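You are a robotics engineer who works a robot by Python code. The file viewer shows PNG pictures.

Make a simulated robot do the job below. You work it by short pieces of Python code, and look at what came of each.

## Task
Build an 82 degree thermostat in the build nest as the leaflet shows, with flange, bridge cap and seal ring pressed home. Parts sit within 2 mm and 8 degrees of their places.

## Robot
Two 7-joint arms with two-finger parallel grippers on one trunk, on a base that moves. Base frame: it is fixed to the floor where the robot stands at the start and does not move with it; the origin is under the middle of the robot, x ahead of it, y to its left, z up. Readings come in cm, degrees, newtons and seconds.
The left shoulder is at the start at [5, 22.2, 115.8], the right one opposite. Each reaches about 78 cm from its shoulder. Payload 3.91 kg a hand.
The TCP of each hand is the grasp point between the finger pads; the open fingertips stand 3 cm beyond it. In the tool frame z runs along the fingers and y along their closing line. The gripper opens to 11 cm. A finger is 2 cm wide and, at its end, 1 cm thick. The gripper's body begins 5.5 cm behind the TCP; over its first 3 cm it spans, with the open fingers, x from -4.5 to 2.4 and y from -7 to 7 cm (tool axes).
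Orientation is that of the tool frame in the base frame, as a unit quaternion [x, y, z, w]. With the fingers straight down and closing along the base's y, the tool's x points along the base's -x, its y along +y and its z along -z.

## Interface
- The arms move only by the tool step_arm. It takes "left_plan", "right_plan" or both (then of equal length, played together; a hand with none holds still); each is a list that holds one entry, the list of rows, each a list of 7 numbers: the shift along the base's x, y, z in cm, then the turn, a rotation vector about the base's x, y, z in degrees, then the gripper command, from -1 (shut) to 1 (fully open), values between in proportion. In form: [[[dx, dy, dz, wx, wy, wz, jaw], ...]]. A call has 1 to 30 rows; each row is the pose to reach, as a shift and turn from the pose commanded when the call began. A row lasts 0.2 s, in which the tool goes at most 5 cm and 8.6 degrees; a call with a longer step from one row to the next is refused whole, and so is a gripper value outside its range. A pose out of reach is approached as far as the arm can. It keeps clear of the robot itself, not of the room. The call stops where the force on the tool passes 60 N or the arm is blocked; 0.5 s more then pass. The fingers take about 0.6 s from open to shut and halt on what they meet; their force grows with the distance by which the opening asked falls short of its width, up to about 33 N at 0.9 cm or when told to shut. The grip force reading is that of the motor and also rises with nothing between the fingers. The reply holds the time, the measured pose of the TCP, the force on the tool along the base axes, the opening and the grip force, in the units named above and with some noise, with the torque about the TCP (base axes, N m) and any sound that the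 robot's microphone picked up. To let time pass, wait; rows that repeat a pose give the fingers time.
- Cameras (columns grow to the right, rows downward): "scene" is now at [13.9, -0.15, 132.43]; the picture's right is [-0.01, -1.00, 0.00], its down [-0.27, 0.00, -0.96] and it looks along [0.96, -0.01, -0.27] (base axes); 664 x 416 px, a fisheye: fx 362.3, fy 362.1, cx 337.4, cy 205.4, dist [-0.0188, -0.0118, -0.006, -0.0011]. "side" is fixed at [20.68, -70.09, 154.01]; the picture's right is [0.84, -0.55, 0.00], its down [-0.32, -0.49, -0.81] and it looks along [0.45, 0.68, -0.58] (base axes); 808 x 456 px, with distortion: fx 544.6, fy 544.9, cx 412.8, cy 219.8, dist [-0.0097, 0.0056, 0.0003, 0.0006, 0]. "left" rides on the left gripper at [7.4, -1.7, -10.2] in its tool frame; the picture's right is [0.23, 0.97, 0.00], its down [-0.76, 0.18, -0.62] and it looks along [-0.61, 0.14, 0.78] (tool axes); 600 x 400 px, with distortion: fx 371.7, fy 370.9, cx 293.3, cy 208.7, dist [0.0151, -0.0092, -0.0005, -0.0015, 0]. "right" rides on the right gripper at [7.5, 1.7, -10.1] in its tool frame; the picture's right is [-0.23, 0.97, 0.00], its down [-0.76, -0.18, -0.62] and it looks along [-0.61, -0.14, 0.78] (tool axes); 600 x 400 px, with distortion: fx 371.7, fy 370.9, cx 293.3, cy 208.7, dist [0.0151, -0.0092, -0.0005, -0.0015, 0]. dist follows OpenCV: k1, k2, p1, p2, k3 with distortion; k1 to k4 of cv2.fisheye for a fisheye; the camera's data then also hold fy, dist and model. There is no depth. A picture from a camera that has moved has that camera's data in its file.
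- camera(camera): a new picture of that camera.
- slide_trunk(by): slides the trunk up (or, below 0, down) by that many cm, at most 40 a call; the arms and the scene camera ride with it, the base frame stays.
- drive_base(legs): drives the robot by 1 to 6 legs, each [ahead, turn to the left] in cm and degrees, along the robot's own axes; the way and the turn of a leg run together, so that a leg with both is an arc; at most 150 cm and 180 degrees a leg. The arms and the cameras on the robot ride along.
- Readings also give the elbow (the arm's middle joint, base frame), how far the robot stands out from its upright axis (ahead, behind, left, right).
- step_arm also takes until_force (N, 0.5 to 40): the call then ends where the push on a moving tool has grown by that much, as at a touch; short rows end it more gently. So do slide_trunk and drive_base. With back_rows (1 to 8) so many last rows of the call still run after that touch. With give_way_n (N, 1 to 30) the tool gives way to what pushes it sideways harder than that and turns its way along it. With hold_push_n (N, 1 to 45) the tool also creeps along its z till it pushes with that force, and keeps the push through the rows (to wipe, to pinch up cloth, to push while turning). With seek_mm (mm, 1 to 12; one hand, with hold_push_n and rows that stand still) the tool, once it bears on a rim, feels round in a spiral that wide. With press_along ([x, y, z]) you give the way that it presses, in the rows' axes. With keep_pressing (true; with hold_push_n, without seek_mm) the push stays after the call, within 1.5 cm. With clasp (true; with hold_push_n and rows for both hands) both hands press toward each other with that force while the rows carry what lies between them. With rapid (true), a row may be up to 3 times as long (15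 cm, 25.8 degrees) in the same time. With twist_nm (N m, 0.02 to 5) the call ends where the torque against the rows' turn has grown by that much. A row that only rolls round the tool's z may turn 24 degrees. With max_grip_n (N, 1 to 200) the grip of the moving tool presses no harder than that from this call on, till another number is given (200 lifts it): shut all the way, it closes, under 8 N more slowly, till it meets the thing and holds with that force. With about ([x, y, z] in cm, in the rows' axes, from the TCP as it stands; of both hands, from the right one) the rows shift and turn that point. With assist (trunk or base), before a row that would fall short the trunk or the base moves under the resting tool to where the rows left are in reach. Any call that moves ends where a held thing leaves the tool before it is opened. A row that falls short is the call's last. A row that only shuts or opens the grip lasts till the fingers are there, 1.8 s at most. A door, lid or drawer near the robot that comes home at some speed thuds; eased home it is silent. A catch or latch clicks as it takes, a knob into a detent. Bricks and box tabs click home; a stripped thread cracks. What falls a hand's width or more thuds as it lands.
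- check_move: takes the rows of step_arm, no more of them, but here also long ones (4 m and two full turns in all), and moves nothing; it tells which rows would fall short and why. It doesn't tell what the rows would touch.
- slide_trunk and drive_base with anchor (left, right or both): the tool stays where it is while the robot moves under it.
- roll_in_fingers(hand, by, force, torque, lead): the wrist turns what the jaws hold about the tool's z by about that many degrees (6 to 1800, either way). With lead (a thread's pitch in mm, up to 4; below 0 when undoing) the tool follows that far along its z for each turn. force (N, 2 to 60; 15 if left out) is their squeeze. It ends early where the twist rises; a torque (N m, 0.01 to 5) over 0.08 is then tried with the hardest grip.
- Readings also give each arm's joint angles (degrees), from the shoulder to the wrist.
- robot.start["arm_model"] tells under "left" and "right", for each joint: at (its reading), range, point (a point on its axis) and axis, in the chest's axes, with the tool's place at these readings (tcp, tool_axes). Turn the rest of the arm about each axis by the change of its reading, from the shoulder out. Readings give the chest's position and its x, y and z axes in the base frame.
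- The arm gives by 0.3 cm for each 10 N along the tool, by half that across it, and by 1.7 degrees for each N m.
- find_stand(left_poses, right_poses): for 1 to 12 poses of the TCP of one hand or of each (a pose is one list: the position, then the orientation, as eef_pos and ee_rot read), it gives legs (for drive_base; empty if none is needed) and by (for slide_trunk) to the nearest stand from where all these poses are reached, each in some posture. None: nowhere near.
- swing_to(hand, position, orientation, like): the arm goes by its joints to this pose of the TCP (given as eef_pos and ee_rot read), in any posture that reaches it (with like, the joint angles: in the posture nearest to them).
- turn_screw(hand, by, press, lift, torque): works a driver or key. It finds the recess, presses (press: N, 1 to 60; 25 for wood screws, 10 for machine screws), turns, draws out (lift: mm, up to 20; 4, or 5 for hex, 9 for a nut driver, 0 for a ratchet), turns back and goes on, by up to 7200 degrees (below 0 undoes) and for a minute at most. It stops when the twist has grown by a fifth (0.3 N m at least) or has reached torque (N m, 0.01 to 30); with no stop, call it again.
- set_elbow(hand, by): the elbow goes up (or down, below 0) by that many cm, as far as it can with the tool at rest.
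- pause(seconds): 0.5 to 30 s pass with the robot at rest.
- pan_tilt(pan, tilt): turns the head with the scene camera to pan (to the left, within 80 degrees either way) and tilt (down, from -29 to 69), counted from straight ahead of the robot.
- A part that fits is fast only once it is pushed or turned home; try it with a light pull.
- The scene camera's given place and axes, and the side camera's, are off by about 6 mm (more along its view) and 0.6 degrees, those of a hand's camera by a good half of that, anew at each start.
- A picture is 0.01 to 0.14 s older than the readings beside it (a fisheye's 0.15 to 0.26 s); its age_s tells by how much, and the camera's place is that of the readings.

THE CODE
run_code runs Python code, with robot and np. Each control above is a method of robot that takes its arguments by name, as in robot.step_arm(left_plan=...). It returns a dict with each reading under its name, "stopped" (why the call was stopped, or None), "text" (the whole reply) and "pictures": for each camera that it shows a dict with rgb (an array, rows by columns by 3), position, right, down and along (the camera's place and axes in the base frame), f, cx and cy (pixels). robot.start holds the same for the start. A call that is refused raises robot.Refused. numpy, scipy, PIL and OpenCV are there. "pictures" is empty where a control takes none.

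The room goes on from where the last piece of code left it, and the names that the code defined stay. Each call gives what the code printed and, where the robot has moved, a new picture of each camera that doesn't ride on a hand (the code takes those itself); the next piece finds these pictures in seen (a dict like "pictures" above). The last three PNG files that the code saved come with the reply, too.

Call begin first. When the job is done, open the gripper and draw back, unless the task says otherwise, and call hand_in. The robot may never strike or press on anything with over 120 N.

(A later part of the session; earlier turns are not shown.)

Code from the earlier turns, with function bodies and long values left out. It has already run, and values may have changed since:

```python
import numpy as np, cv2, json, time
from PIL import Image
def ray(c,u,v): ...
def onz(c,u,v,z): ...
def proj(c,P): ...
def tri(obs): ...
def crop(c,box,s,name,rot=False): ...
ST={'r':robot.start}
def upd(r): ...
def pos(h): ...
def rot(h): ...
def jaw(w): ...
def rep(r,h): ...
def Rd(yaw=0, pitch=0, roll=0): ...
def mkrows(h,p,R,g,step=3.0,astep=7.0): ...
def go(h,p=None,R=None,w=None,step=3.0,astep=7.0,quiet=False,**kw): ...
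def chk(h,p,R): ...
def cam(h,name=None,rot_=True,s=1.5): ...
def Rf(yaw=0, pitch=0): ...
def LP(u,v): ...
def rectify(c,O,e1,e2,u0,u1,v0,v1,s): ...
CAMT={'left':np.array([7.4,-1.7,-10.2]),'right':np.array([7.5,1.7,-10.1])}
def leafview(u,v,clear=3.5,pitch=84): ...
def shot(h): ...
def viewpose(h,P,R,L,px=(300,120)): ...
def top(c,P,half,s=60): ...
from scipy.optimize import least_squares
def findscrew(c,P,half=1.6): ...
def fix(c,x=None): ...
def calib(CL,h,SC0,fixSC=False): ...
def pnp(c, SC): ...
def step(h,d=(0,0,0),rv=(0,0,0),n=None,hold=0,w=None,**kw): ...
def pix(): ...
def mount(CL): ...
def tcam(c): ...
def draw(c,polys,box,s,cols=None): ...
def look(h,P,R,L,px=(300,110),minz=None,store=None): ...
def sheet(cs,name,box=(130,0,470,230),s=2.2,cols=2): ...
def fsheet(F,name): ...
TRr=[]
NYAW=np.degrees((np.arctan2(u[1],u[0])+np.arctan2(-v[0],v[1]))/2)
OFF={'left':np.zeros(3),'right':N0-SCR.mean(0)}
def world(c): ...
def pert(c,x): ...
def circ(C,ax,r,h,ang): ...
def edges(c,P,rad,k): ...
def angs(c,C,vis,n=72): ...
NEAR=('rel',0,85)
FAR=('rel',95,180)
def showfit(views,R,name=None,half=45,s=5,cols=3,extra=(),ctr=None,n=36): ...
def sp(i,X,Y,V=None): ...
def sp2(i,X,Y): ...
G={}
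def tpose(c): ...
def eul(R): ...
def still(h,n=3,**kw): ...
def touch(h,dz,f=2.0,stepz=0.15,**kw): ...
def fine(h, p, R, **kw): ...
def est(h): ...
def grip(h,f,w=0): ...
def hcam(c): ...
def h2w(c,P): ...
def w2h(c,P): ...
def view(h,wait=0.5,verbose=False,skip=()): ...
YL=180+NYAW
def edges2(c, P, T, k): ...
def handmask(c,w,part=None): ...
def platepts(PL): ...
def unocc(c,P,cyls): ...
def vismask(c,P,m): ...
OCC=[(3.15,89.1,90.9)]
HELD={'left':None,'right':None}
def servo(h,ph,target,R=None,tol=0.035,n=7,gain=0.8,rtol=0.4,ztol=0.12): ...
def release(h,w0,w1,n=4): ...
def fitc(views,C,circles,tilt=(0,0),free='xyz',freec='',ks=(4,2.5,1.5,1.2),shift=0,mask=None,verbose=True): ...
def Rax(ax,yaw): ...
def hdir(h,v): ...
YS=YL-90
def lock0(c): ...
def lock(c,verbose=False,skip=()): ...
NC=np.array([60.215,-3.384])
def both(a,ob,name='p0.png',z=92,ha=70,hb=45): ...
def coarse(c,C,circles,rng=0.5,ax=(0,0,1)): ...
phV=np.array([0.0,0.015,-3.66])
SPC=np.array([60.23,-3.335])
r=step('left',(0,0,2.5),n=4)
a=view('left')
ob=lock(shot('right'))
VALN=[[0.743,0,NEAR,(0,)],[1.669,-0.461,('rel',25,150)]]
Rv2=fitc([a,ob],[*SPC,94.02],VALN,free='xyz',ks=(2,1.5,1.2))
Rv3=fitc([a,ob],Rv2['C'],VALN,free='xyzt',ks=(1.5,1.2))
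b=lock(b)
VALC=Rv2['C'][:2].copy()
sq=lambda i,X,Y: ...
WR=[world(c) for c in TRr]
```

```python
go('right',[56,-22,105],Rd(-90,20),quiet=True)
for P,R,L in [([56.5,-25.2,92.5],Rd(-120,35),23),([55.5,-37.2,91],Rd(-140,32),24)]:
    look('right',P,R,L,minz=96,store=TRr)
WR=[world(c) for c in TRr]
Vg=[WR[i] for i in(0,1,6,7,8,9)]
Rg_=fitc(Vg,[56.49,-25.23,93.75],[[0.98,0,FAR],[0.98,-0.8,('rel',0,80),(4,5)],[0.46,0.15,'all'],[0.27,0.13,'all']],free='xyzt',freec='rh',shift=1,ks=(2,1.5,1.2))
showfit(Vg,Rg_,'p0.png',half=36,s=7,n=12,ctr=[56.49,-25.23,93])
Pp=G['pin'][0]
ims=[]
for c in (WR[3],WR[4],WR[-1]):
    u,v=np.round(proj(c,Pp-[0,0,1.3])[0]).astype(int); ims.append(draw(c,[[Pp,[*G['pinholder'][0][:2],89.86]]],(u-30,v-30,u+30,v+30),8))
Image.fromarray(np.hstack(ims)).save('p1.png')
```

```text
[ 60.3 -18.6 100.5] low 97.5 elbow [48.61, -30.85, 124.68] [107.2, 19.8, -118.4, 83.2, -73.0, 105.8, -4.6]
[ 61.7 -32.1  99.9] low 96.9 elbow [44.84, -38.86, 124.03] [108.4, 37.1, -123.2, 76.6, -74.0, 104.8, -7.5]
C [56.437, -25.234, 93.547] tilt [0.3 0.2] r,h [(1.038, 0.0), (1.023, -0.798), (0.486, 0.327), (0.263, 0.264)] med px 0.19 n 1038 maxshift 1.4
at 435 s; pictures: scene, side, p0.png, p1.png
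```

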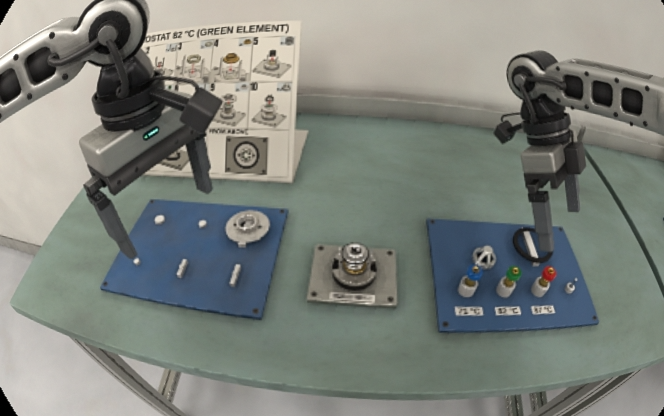

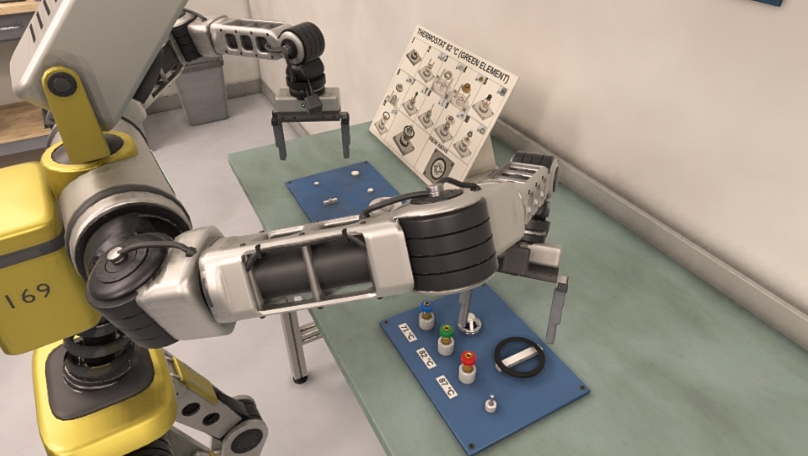

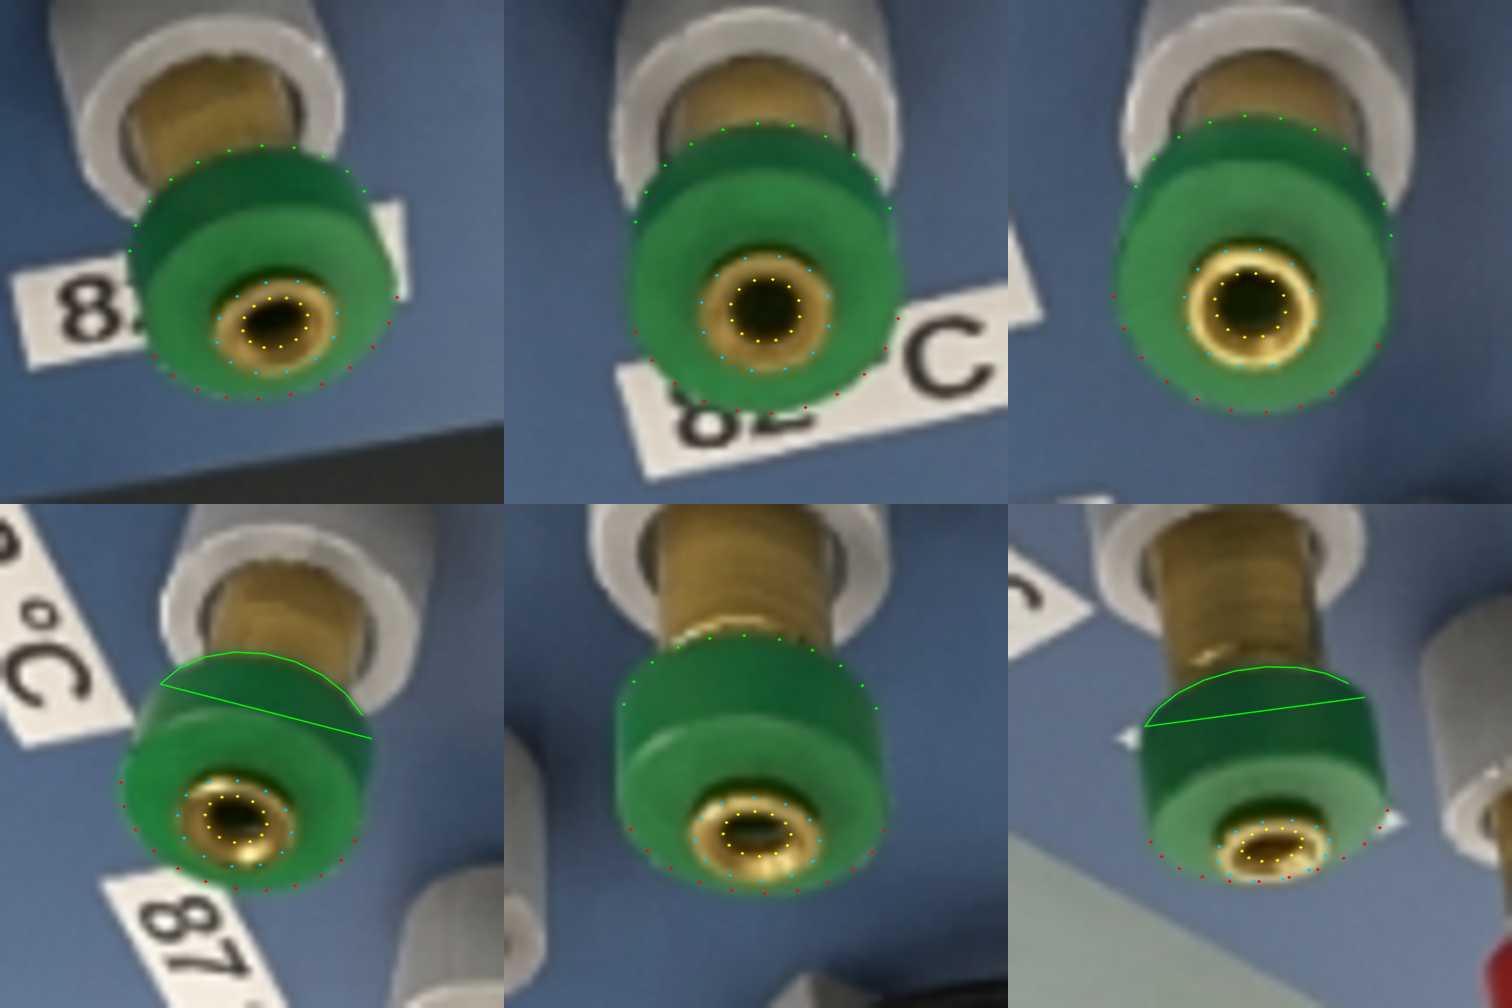

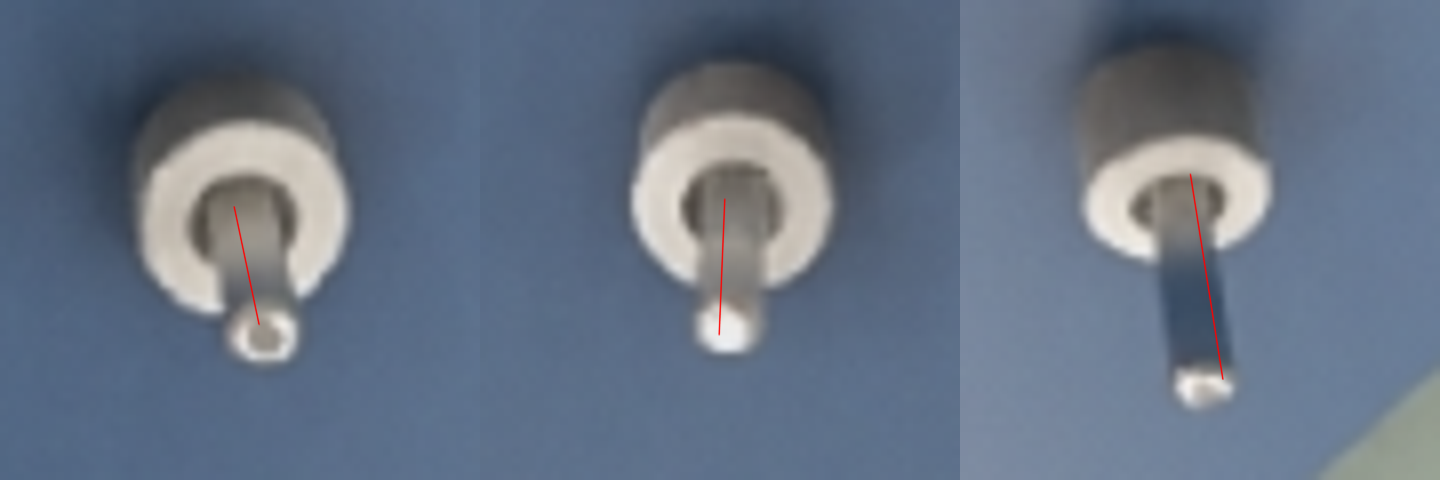

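```python
YR=-90+NYAW
def gow(h,p,R,**kw): return go(h,np.array(p,float)-OFF[h],R,**kw)
print(OFF)
gow('right',[63,-25,103],Rd(YR),quiet=True)
gow('right',[68.5,-22,99],Rd(YR),quiet=True,w=0)
gow('right',[68.5,-22,93.3],Rd(YR),quiet=True)
r=touch('right',2.2); a,p,R=est('right'); print('touch',p,tpose(a)[0])
step('right',(0,0,7),w=4)
EC=Rg_['C'].copy()
gow('right',[*EC[:2],100],Rd(YR),quiet=True)
gow('right',[*EC[:2],97.7],Rd(YR))
a,p,R=est('right'); t=hcam(a)
ELE=[[1.038,0,FAR],[1.023,-0.798,('rel',0,70)],[0.486,0.327,'all'],[0.263,0.264,'all']]
H=fitc([t],coarse(t,[0,0,EC[2]-p[2]],ELE),ELE,free='xy',ks=(1.5,1.2)); H2=fitc([t],H['C'],ELE,free='xyz',ks=(1.5,1.2))
showfit([t],H,'p0.png',half=70,s=6,n=18)
```

```text
{'left': array([0., 0., 0.]), 'right': array([-0.04, -0.03,  0.24])}
right p [ 68.67 -22.01  91.7 ] rv [  0.    0.  -95.1] F [0.0, 0.7, 0.0] M [0.01, 0.03, 0.03] w 0.01 g 23.3 stop stopped in row 11 (right hand): the force on the tool changed by as much as was asked; the commanded pose now lies on the row's line, as far along as the tool got
touch [ 68.62 -22.11  92.  ] [ 68.61 -22.18  92.05]
right p [ 56.44 -25.08  97.27] rv [ -0.2  -0.1 -94.9] F [-0.4, 0.2, -0.3] M [-0.02, 0.03, 0.01] w 3.95 g 0.0 stop None
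C [0.155, 0.171, -4.023] tilt [0. 0.] r,h [(1.038, 0.0), (1.023, -0.798), (0.486, 0.327), (0.263, 0.264)] med px 0.25 n 172 maxshift 0.0
C [0.116, 0.182, -3.942] tilt [0. 0.] r,h [(1.038, 0.0), (1.023, -0.798), (0.486, 0.327), (0.263, 0.264)] med px 0.21 n 171 maxshift 0.0
at 446 s; pictures: scene, side, p0.png
```

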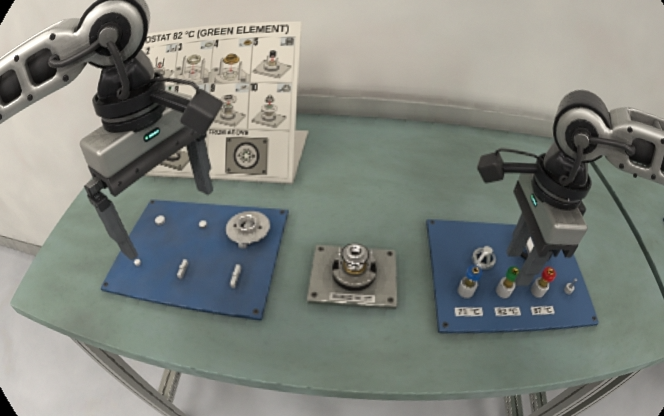

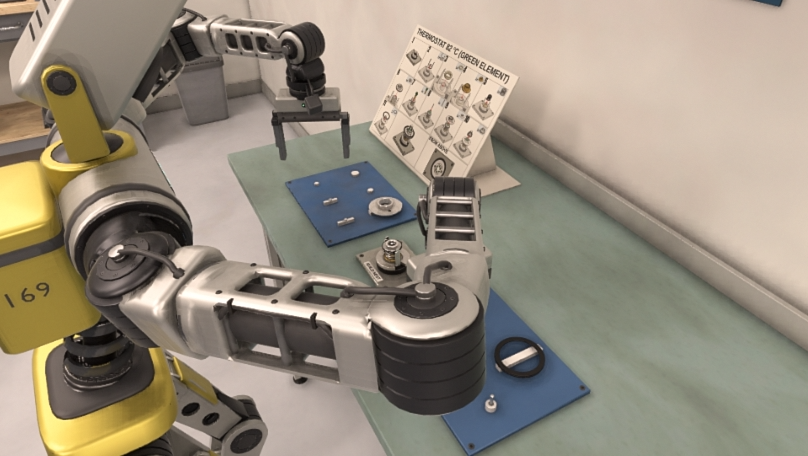

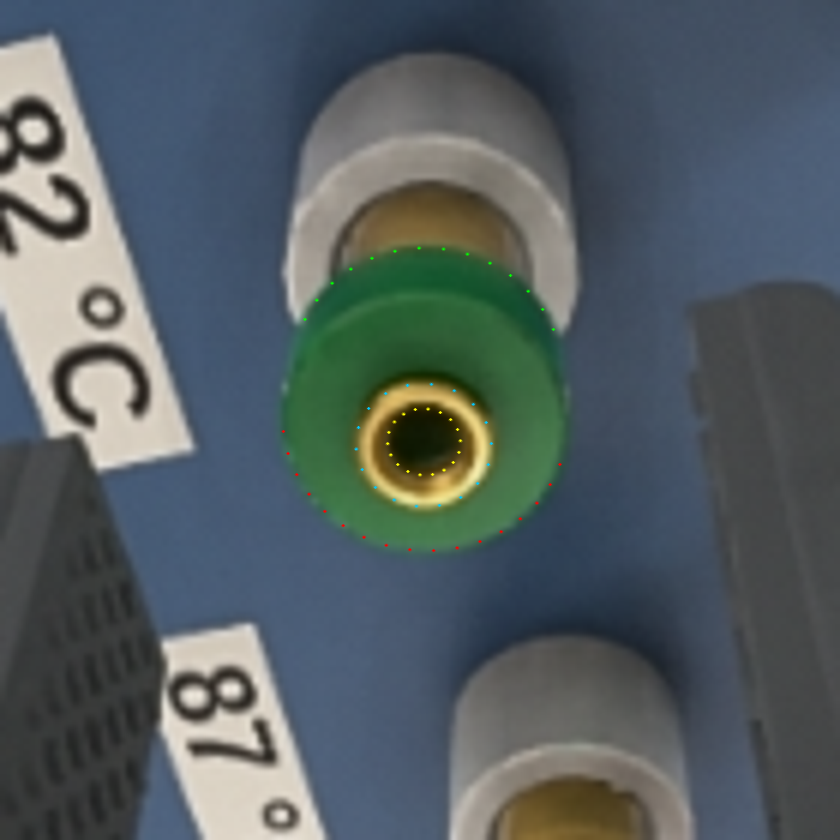

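```python
d=np.array([0.14,0.175,-3.98])-[0,0.12,-2.4]
r=step('right',hdir('right',d),n=6,until_force=3); rep(r,'right')
a,p,R=est('right'); t=hcam(a)
H=fitc([t],coarse(t,[0,0.12,EC[2]-p[2]],ELE,0.3),ELE,free='xy',ks=(1.5,1.2))
e=H['C'][:2]-[0,0.12]
if abs(e[1])>0.05 or abs(e[0])>0.15:
    step('right',hdir('right',[*(e*0.8),0]),n=1,hold=1)
    a,p,R=est('right'); t=hcam(a); H=fitc([t],coarse(t,[0,0.12,EC[2]-p[2]],ELE,0.3),ELE,free='xy',ks=(1.5,1.2))
grip('right',12)
a0,p0,R0=est('right'); print(p0,eul(R0))
r=step('right',(0,0,3),n=10,until_force=5); rep(r,'right'); r=step('right',(0,0,4.5)); rep(r,'right')
upd(robot.pause(seconds=0.5)); a=shot('right'); t=hcam(a)
ELEG=[[1.038,0,('rel',125,180)],[1.023,-0.798,('rel',0,50)],[0.486,0.327,'all'],[0.263,0.264,'all']]
H=fitc([t],coarse(t,[0,0.12,EC[2]-p0[2]],ELEG,0.3),ELEG,free='xy',ks=(1.5,1.2)); H2=fitc([t],H['C'],ELEG,free='xyzt',ks=(1.5,1.2))
showfit([t],H,'p0.png',half=70,s=6,n=18)
for yaw,pit,L in [(-20,38,26),(-35,38,26),(-50,38,26),(-65,38,26),(-20,38,22),(-35,38,22)]:
    R=Rd(yaw,pit); p=viewpose('left',[*NC,94],R,L,(300,110)); print(yaw,L,p,p+R.apply(CAMT['left']),chk('left',p,R))
```

```text
right p [ 56.42 -25.31  95.49] rv [ -0.4  -0.1 -94.8] F [1.3, 0.4, -0.4] M [-0.05, -0.02, -0.01] w 3.95 g 0.1 stop None
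C [-0.06, 0.211, -2.255] tilt [0. 0.] r,h [(1.038, 0.0), (1.023, -0.798), (0.486, 0.327), (0.263, 0.264)] med px 0.26 n 203 maxshift 0.0
C [-0.049, 0.109, -2.261] tilt [0. 0.] r,h [(1.038, 0.0), (1.023, -0.798), (0.486, 0.327), (0.263, 0.264)] med px 0.22 n 204 maxshift 0.0
right p [ 56.45 -25.38  95.51] rv [ -0.4  -0.1 -94.8] F [-0.6, 0.3, 0.6] M [-0.02, 0.02, -0.03] w 1.98 g 9.8 stop None
[ 56.42 -25.35  95.81] [ -0.34  -0.04 -94.93]
right p [ 56.64 -25.26  98.62] rv [ -0.4  -0.1 -94.8] F [0.4, -0.1, -0.1] M [-0.03, -0.01, 0.01] w 1.98 g 10.1 stop None
right p [ 56.51 -25.21 103.03] rv [ -0.4  -0.1 -94.8] F [0.4, -0.3, 0.2] M [0.01, 0.03, 0.04] w 1.98 g 9.8 stop None
C [-0.045, 0.131, -2.261] tilt [0. 0.] r,h [(1.038, 0.0), (1.023, -0.798), (0.486, 0.327), (0.263, 0.264)] med px 0.21 n 176 maxshift 0.0
C [-0.082, 0.14, -2.19] tilt [0.3 0.6] r,h [(1.038, 0.0), (1.023, -0.798), (0.486, 0.327), (0.263, 0.264)] med px 0.18 n 173 maxshift 0.0
-20 26 [ 49.96  -0.78 103.  ] [ 38.     1.77 106.48] every row is in reach
-35 26 [ 50.98   1.79 103.  ] [ 40.09   7.34 106.48] every row is in reach
-50 26 [ 52.64   4.   103.  ] [ 43.55  12.19 106.48] every row is in reach
-65 26 [ 54.81   5.71 103.  ] [ 48.15  15.97 106.48] every row is in reach
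-20 22 [ 53.38  -1.57 101.08] [ 41.41   0.97 104.56] every row is in reach
-35 22 [ 54.08   0.14 101.08] [ 43.18   5.69 104.56] every row is in reach
at 456 s; pictures: scene, side, p0.png
```

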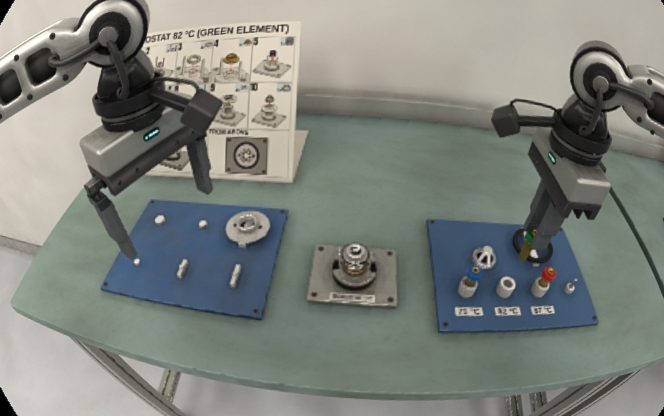

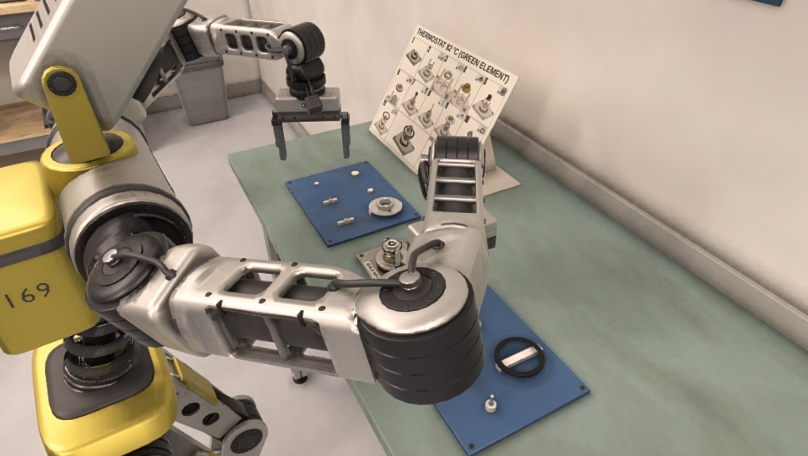

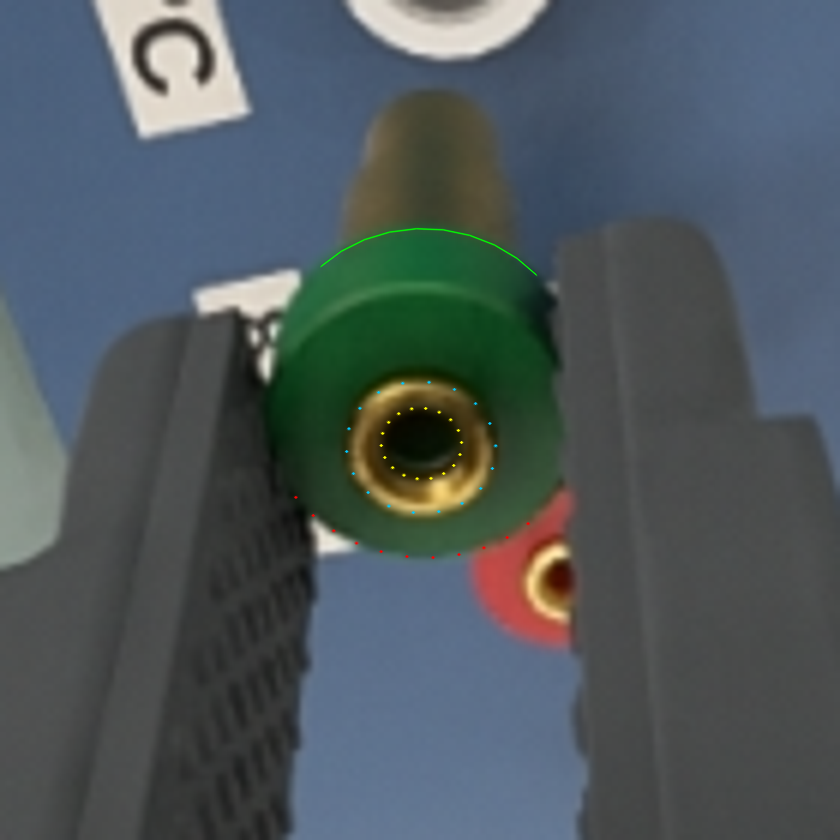

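```python
LOBS=Rd(-22,38); PLOBS=viewpose('left',[*NC,94],LOBS,29,(300,110)); print(PLOBS)
go('left',[51,12,108],Rd(10,20),quiet=True,w=8)
go('left',PLOBS,LOBS); print(ST['r']['left_joint angles'],ST['r']['left_elbow'])
ob0=view('left',verbose=True)
HELD['right']=(1.1,1.8,7.0)
hE=np.array([-0.05,0.13,-2.25]); phE=hE+[0,0,-4.65]
gow('right',[60.2,-12,103.5],Rd(YR),quiet=True)
gow('right',[60.2,-3.3,103.0],Rd(YR))
a=servo('right',phE,[*VALC,94.9],Rd(YR),n=4,tol=0.08)
ob=lock(shot('left'),True)
Rr=dict(C=h2w(a,hE),ax=np.array([0,0,1.]),circles=[[0.68,-2.5,NEAR],[0.55,-4.6,NEAR],[1.02,-0.8,NEAR]])
ex=[circ([*VALC,93.97],[0,0,1],0.743,0,np.arange(0,360,20))[0]]
showfit([a,ob],Rr,'p0.png',half=60,s=6,n=18,ctr=[*VALC,96],extra=ex)
```

```text
[ 47.51   0.26 104.44]
left p [ 47.24   0.23 104.34] rv [  0.2 -38.1 -22.1] F [-0.2, 0.1, 0.9] M [0.02, -0.03, -0.01] w 7.97 g 0.1 stop None
[105.3, 19.2, -95.2, 141.0, -118.6, 86.4, -76.6] [49.27, 29.95, 124.42]
lock (4, 68) [-0.05 -0.09 -0.03 -0.13 -0.12 -0.06] med 0.61
right p [ 60.35  -3.3  102.61] rv [ -0.1   0.2 -94.9] F [0.1, -0.6, -0.4] M [-0.03, -0.04, -0.05] w 1.98 g 9.4 stop None
  0 (1, 46) err [-0.13, 0.032, -1.131] rv [-0.34  0.01  0.01] tcp [ 60.18  -3.39 102.93]
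  1 (1, 59) err [-0.04, -0.133, 0.018] rv [-0.25  0.13  0.11] tcp [ 60.08  -3.21 101.78]
  2 (1, 57) err [-0.043, -0.121, 0.022] rv [-0.26  0.13  0.11] tcp [ 60.08  -3.22 101.78]
  3 (1, 48) err [-0.052, -0.057, -0.139] rv [-0.15  0.01  0.07] tcp [ 60.11  -3.28 101.94]
lock (4, 67) [-0.05 -0.09 -0.04 -0.13 -0.13 -0.06] med 0.58
at 466 s; pictures: scene, side, p0.png
```

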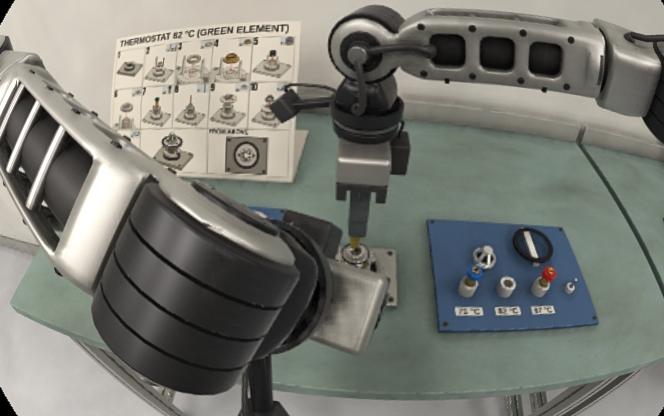

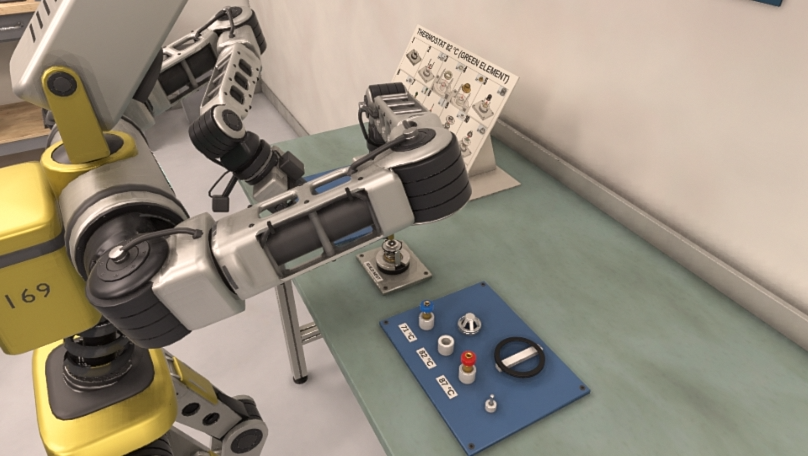

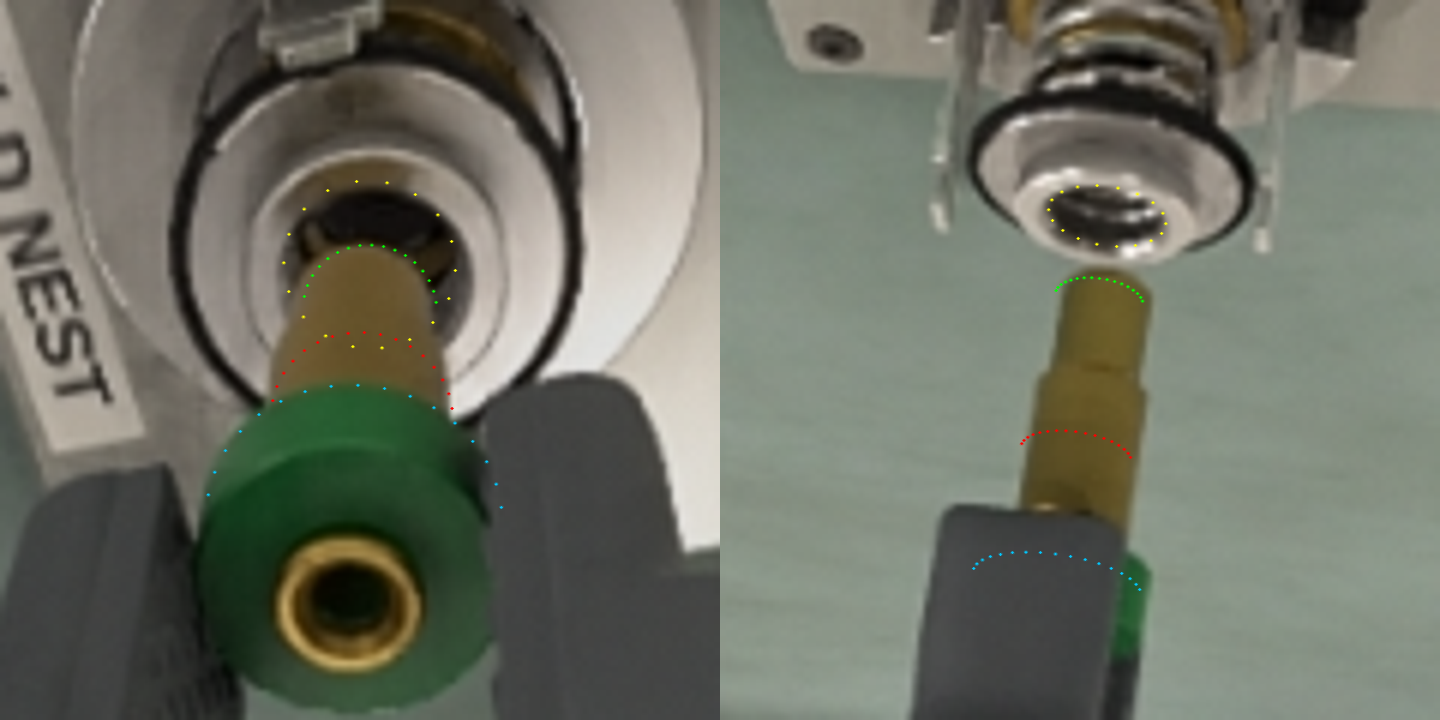

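```python
def relock(c,C,circles,ks=(2.5,1.5,1.2),verbose=True):
    F=fitc([c],C,circles,free='xy',ks=ks,verbose=False); d=dict(c); d['position']=c['position']-(F['C']-np.array(C))
    if verbose: print('  relock',c['h'],np.round(F['C']-np.array(C),3)[:2].tolist(),round(F['med'],2),F['n'])
    return d
def cylpts(c,C,ax,r,hs):
    ax=np.array(ax,float)/np.linalg.norm(ax); A=np.array(C)+np.outer(hs,ax); v=c['position']-A; v-=np.outer(v@ax,ax); L=np.linalg.norm(v,axis=1)[:,None]; v/=L
    s=np.cross(ax,v); cs=r/L; sn=np.sqrt(1-cs**2)
    return np.r_[A+r*(v*cs+s*sn),A+r*(v*cs-s*sn)],np.tile(ax,(2*len(hs),1))
def fitcyl(views,C,segs,tilt=(0,0),free='xy',ks=(3,2,1.3),verbose=True):
    # segs: [r,h0,h1,view indices]
    x=np.r_[C,tilt,[s[0] for s in segs]].astype(float)
    fr=[0,1]+([3,4] if 't' in free else [])+(list(range(5,len(x))) if 'r' in free else [])
    axf=lambda x:[np.tan(np.radians(x[3])),np.tan(np.radians(x[4])),1]
    for k in ks:
        D=[]
        for si,s in enumerate(segs):
            hs=np.linspace(s[1],s[2],12)
            for vi in s[3]:
                P,T=cylpts(views[vi],x[:3],axf(x),x[5+si],hs); e,n,ok=edges2(views[vi],P,T,k); D.append((si,vi,hs,e,n,ok))
        def f(z):
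            y=x.copy(); y[fr]=z
            return np.concatenate([((proj(views[vi],cylpts(views[vi],y[:3],axf(y),y[5+si],hs)[0])-e)*n).sum(1)[ok] for si,vi,hs,e,n,ok in D])
        o=least_squares(f,x[fr],loss='cauchy',f_scale=0.3+0.2*k); x[fr]=o.x
    if verbose: print('cyl',np.round(x[:3],3).tolist(),'tilt',np.round(x[3:5],1),'r',np.round(x[5:],3).tolist(),'med',round(np.median(np.abs(o.fun)),2),[int(d[5].sum()) for d in D])
    return dict(C=x[:3].copy(),ax=np.array(axf(x))/np.linalg.norm(axf(x)),r=x[5:],segs=segs)
def showcyl(views,F,name,ctr,half=(60,45),extra=()):
    ims=[]
    for vi,c in enumerate(views):
        polys=list(extra)
        for s,r in zip(F['segs'],F['r']):
            if vi in s[3]: polys.append(cylpts(c,F['C'],F['ax'],r,np.linspace(s[1],s[2],8))[0])
        u,v=np.round(proj(c,ctr)[0]).astype(int); hh=half[vi]
        ims.append(cv2.resize(draw(c,polys,(u-hh,v-hh,u+hh,v+hh),720/(2*hh)),(720,720)))
    Image.fromarray(np.hstack(ims)).save(name)
VC=[*VALC,93.97]
a2=relock(a,VC,[[1.669,-0.461,('rel',20,115)]]); ob2=relock(ob,VC,[[1.669,-0.461,('rel',0,110)],[0.743,0,NEAR]])
SEG=[[0.55,0.2,1.1,(0,1)],[0.68,1.6,2.7,(1,)],[0.68,1.6,2.2,(0,)]]
F=fitcyl([a2,ob2],h2w(a2,phE),SEG,free='xyr'); F2=fitcyl([a2,ob2],F['C'],[[r,*s[1:]] for r,s in zip(F['r'],SEG)],free='xyt')
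print('own estimate',h2w(a2,phE),'in hand',w2h(a2,F['C']))
showcyl([a2,ob2],F,'p0.png',[*VALC,95.5],extra=[circ(VC,[0,0,1],1.669,-0.461,np.arange(0,360,12))[0]])
```

```text
relock right [0.014, -0.103] 0.16 37
  relock left [-0.006, -0.026] 0.17 77
cyl [60.195, -3.104, 95.039] tilt [0. 0.] r [0.554, 0.683, 0.693] med 0.11 [5, 24, 24, 21]
cyl [60.062, -3.059, 95.039] tilt [ 3.8 -1.4] r [0.554, 0.683, 0.693] med 0.17 [10, 24, 24, 19]
own estimate [60.23 -3.12 95.04] in hand [-0.06  0.1  -6.9 ]
at 466 s; pictures: p0.png
```

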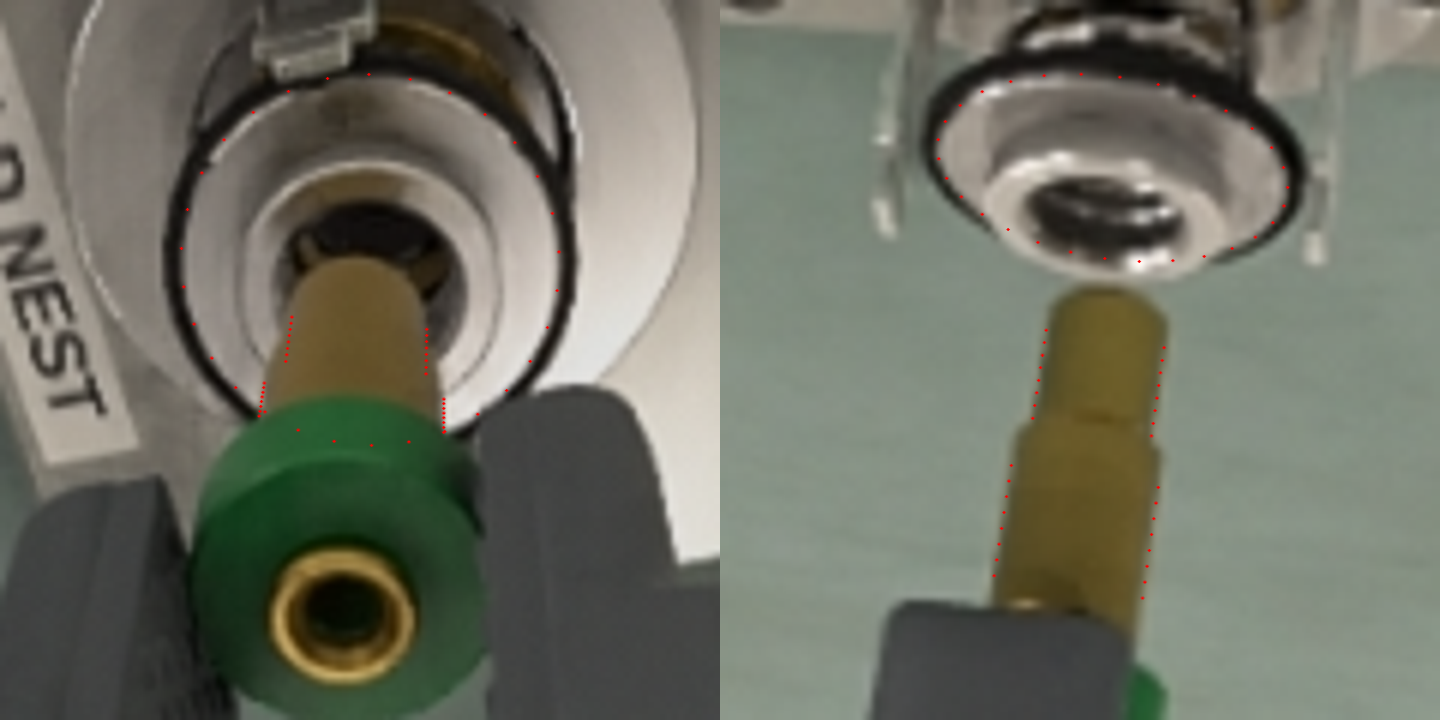

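```python
phE=np.array([-0.055,0.115,-6.9]); TG=np.array([60.2,-3.31])
def measE():
    a=view('right'); a2=relock(a,VC,[[1.669,-0.461,('rel',20,70)]],verbose=False); P=h2w(a2,phE); print('  lock',np.round(h2w(a,phE),3).tolist(),'relock',np.round(P,3).tolist(),a['n'],eul(tpose(a)[1])); return a2,P
def nudge(h,meas,TG,tol=0.05,n=4,gain=0.8):
    for i in range(n+1):
        a,P=meas(); e=TG-P[:2]
        if np.linalg.norm(e)<tol or i==n: break
        step(h,[*(e*gain),0],n=1,hold=1)
    return a,P
step('right',(0,-0.2,-0.6),n=3,hold=1)
a,P=nudge('right',measE,TG)
r=step('right',(0,0,-1.2),n=10,until_force=2); rep(r,'right')
a,P=nudge('right',measE,TG,n=2)
r=step('right',(0,0,-1.3),n=14,until_force=2); rep(r,'right')
a,P=measE(); ob=lock(shot('left')); both(a,ob,z=94)
```

```text
lock [60.196, -3.439, 94.473] relock [60.187, -3.33, 94.473] (1, 51) [  0.11   0.27 -94.84]
right p [60.25 -3.53 99.98] rv [ -0.    0.2 -94.8] F [1.4, 0.7, -0.6] M [-0.02, 0.01, -0.01] w 1.98 g 8.9 stop None
  lock [60.268, -3.439, 93.323] relock [60.26, -3.32, 93.323] (1, 48) [  0.04   0.34 -94.83]
  lock [60.276, -3.443, 93.327] relock [60.267, -3.326, 93.327] (1, 52) [  0.05   0.35 -94.84]
  lock [60.277, -3.442, 93.326] relock [60.266, -3.327, 93.326] (1, 54) [  0.05   0.35 -94.85]
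right p [60.16 -3.58 98.59] rv [ -0.    0.2 -94.8] F [-0.3, -0.2, -0.5] M [0.0, -0.02, 0.02] w 1.98 g 9.9 stop None
  lock [60.161, -3.377, 92.019] relock [60.21, -3.257, 92.019] (1, 57) [  0.07   0.28 -94.9 ]
at 476 s; pictures: scene, side, p0.png
```

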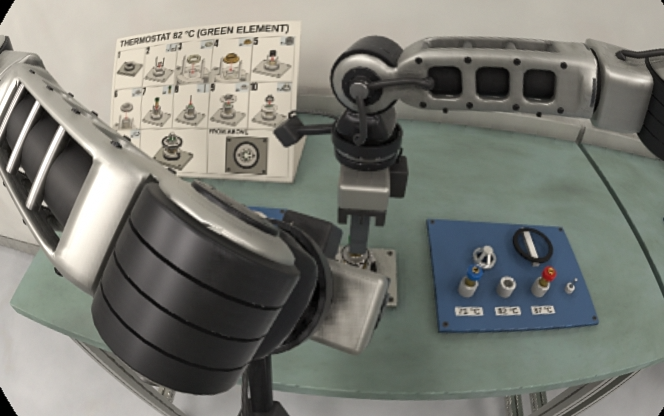

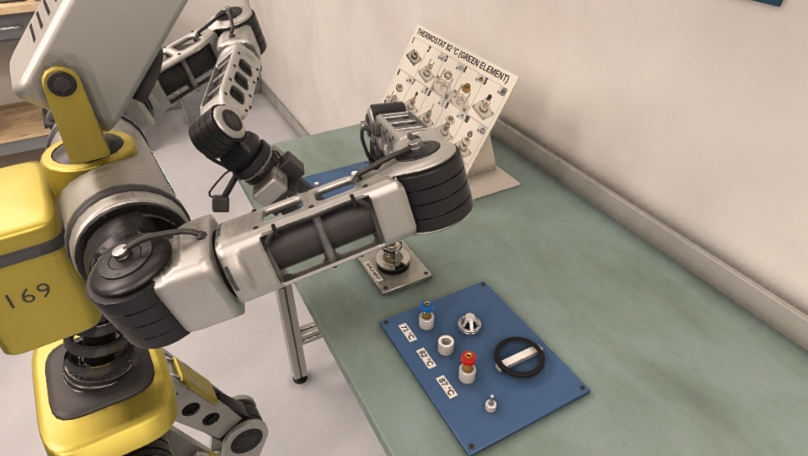

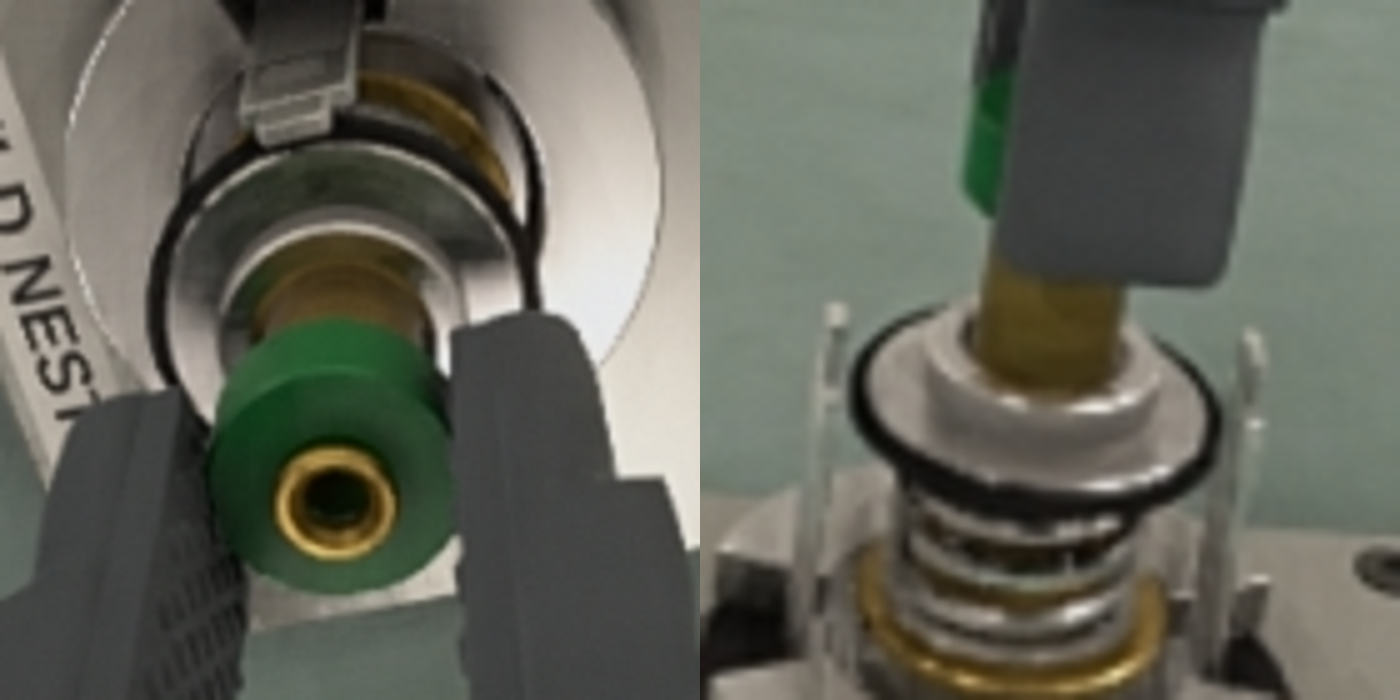

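```python
r=step('right',(0,-0.04,-0.2),n=2,hold=1)
r=touch('right',2.0,f=2.2,stepz=0.07)
a=view('right'); print(h2w(a,phE),'head top',h2w(a,hE)); rep(ST['r'],'right')
ob=lock(shot('left')); both(a,ob,z=94)
```

```text
right p [60.17 -3.51 97.08] rv [ -0.1   0.1 -94.8] F [0.6, -0.1, 0.3] M [-0.02, 0.0, 0.05] w 1.98 g 9.5 stop stopped in row 22 (right hand): the force on the tool changed by as much as was asked; the commanded pose now lies on the row's line, as far along as the tool got
[60.18 -3.43 90.38] head top [60.19 -3.45 95.03]
right p [60.17 -3.51 97.09] rv [ -0.1   0.1 -94.8] F [-0.5, -0.1, 0.8] M [-0.03, -0.01, -0.02] w 1.98 g 9.2 stop None
at 482 s; pictures: scene, side, p0.png
```

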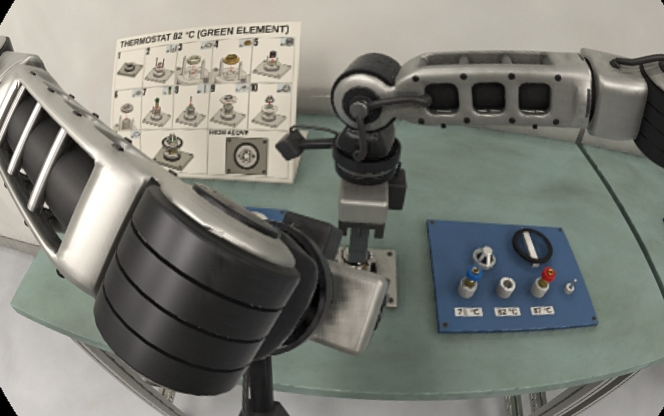

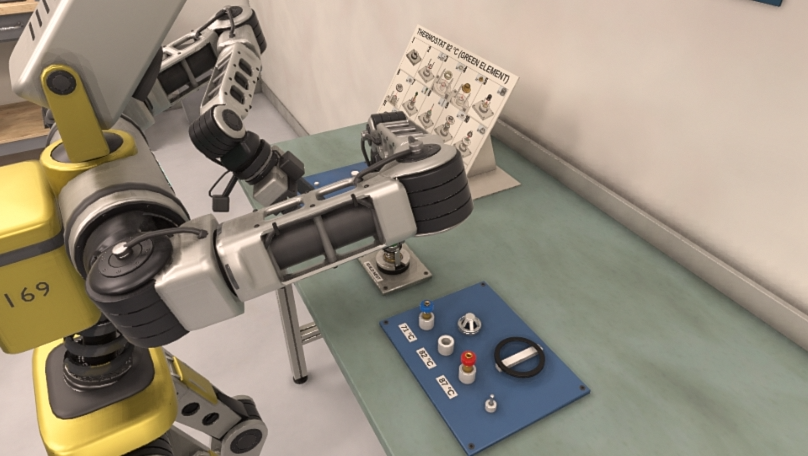

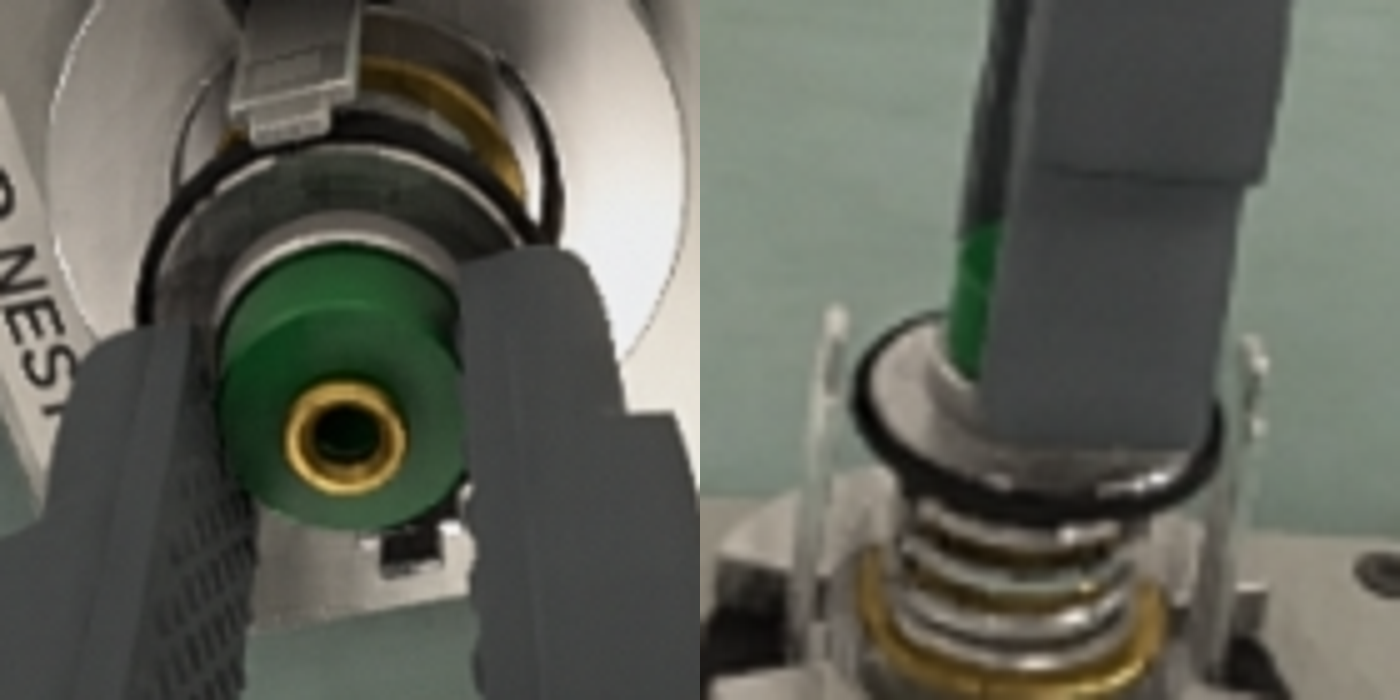

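```python
release('right',2.0,3.8,3); HELD['right']=None
r=step('right',(0,0,2.2),n=4); rep(r,'right')
step('right',(0,0,0.5),w=7,hold=2)
OCC[:]=[(3.15,89.1,90.9),(2.3,90.9,94.3),(1.1,94.3,95.3)]
a=view('right',verbose=True); ob=lock(shot('left'),True)
Re=fitc([a,ob],[60.2,-3.36,94.92],ELE,free='xyz',ks=(2.5,1.5,1.2)); Re2=fitc([a,ob],Re['C'],ELE,free='xyzt',ks=(1.5,1.2))
Rv4=fitc([a,ob],[60.2,-3.36,93.97],[[1.669,-0.461,('rel',20,110)]],free='xyz',ks=(2.5,1.5,1.2))
showfit([a,ob],Re,'p0.png',half=45,s=8,n=18)
gow('right',[58,-22,103],Rd(YR),quiet=True,w=3)
gow('right',[55.5,-37.15,100],Rd(YR),quiet=True)
gow('right',[55.5,-37.15,96.0],Rd(YR))
a,p,R=est('right'); print(p)
PH=[[0.72,0,('rel',0,150)],[0.36,0,NEAR]]
Vh=[WR[3],WR[4],WR[-1],a]
Rh=fitc(Vh,[55.48,-37.18,89.92],PH,free='xyz',freec='r',shift=1,ks=(3,2,1.2))
showfit(Vh,Rh,'p1.png',half=36,s=6,n=18,cols=4,ctr=[55.48,-37.18,90.6])
```

```text
right p [60.17 -3.51 97.09] rv [ -0.    0.2 -94.8] F [0.5, -0.3, -0.1] M [0.0, -0.02, -0.02] w 3.79 g 0.1 stop None
right p [60.21 -3.58 99.29] rv [ -0.    0.2 -94.8] F [-0.7, -0.2, 0.7] M [0.03, -0.05, -0.04] w 3.79 g 0.1 stop None
lock (1, 71) [-0.1  -0.02 -0.14 -0.02  0.04  0.08] med 0.23
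lock (4, 64) [-0.05 -0.09 -0.04 -0.14 -0.14 -0.05] med 0.65
C [60.193, -3.42, 94.852] tilt [0. 0.] r,h [(1.038, 0.0), (1.023, -0.798), (0.486, 0.327), (0.263, 0.264)] med px 0.38 n 175 maxshift 0.0
C [60.191, -3.434, 94.836] tilt [-2.9 -2.4] r,h [(1.038, 0.0), (1.023, -0.798), (0.486, 0.327), (0.263, 0.264)] med px 0.25 n 173 maxshift 0.0
C [60.174, -3.432, 93.933] tilt [0. 0.] r,h [(1.669, -0.461)] med px 0.4 n 66 maxshift 0.0
right p [ 55.52 -37.07  95.74] rv [  0.   -0.2 -94.8] F [-0.7, 0.0, 0.1] M [-0.02, 0.01, -0.03] w 2.97 g 0.0 stop None
[ 55.4  -37.04  95.99]
C [55.422, -37.21, 89.851] tilt [0. 0.] r,h [(0.75, 0.0), (0.38, 0.0)] med px 0.15 n 318 maxshift 1.5
at 491 s; pictures: scene, side, p0.png, p1.png
```

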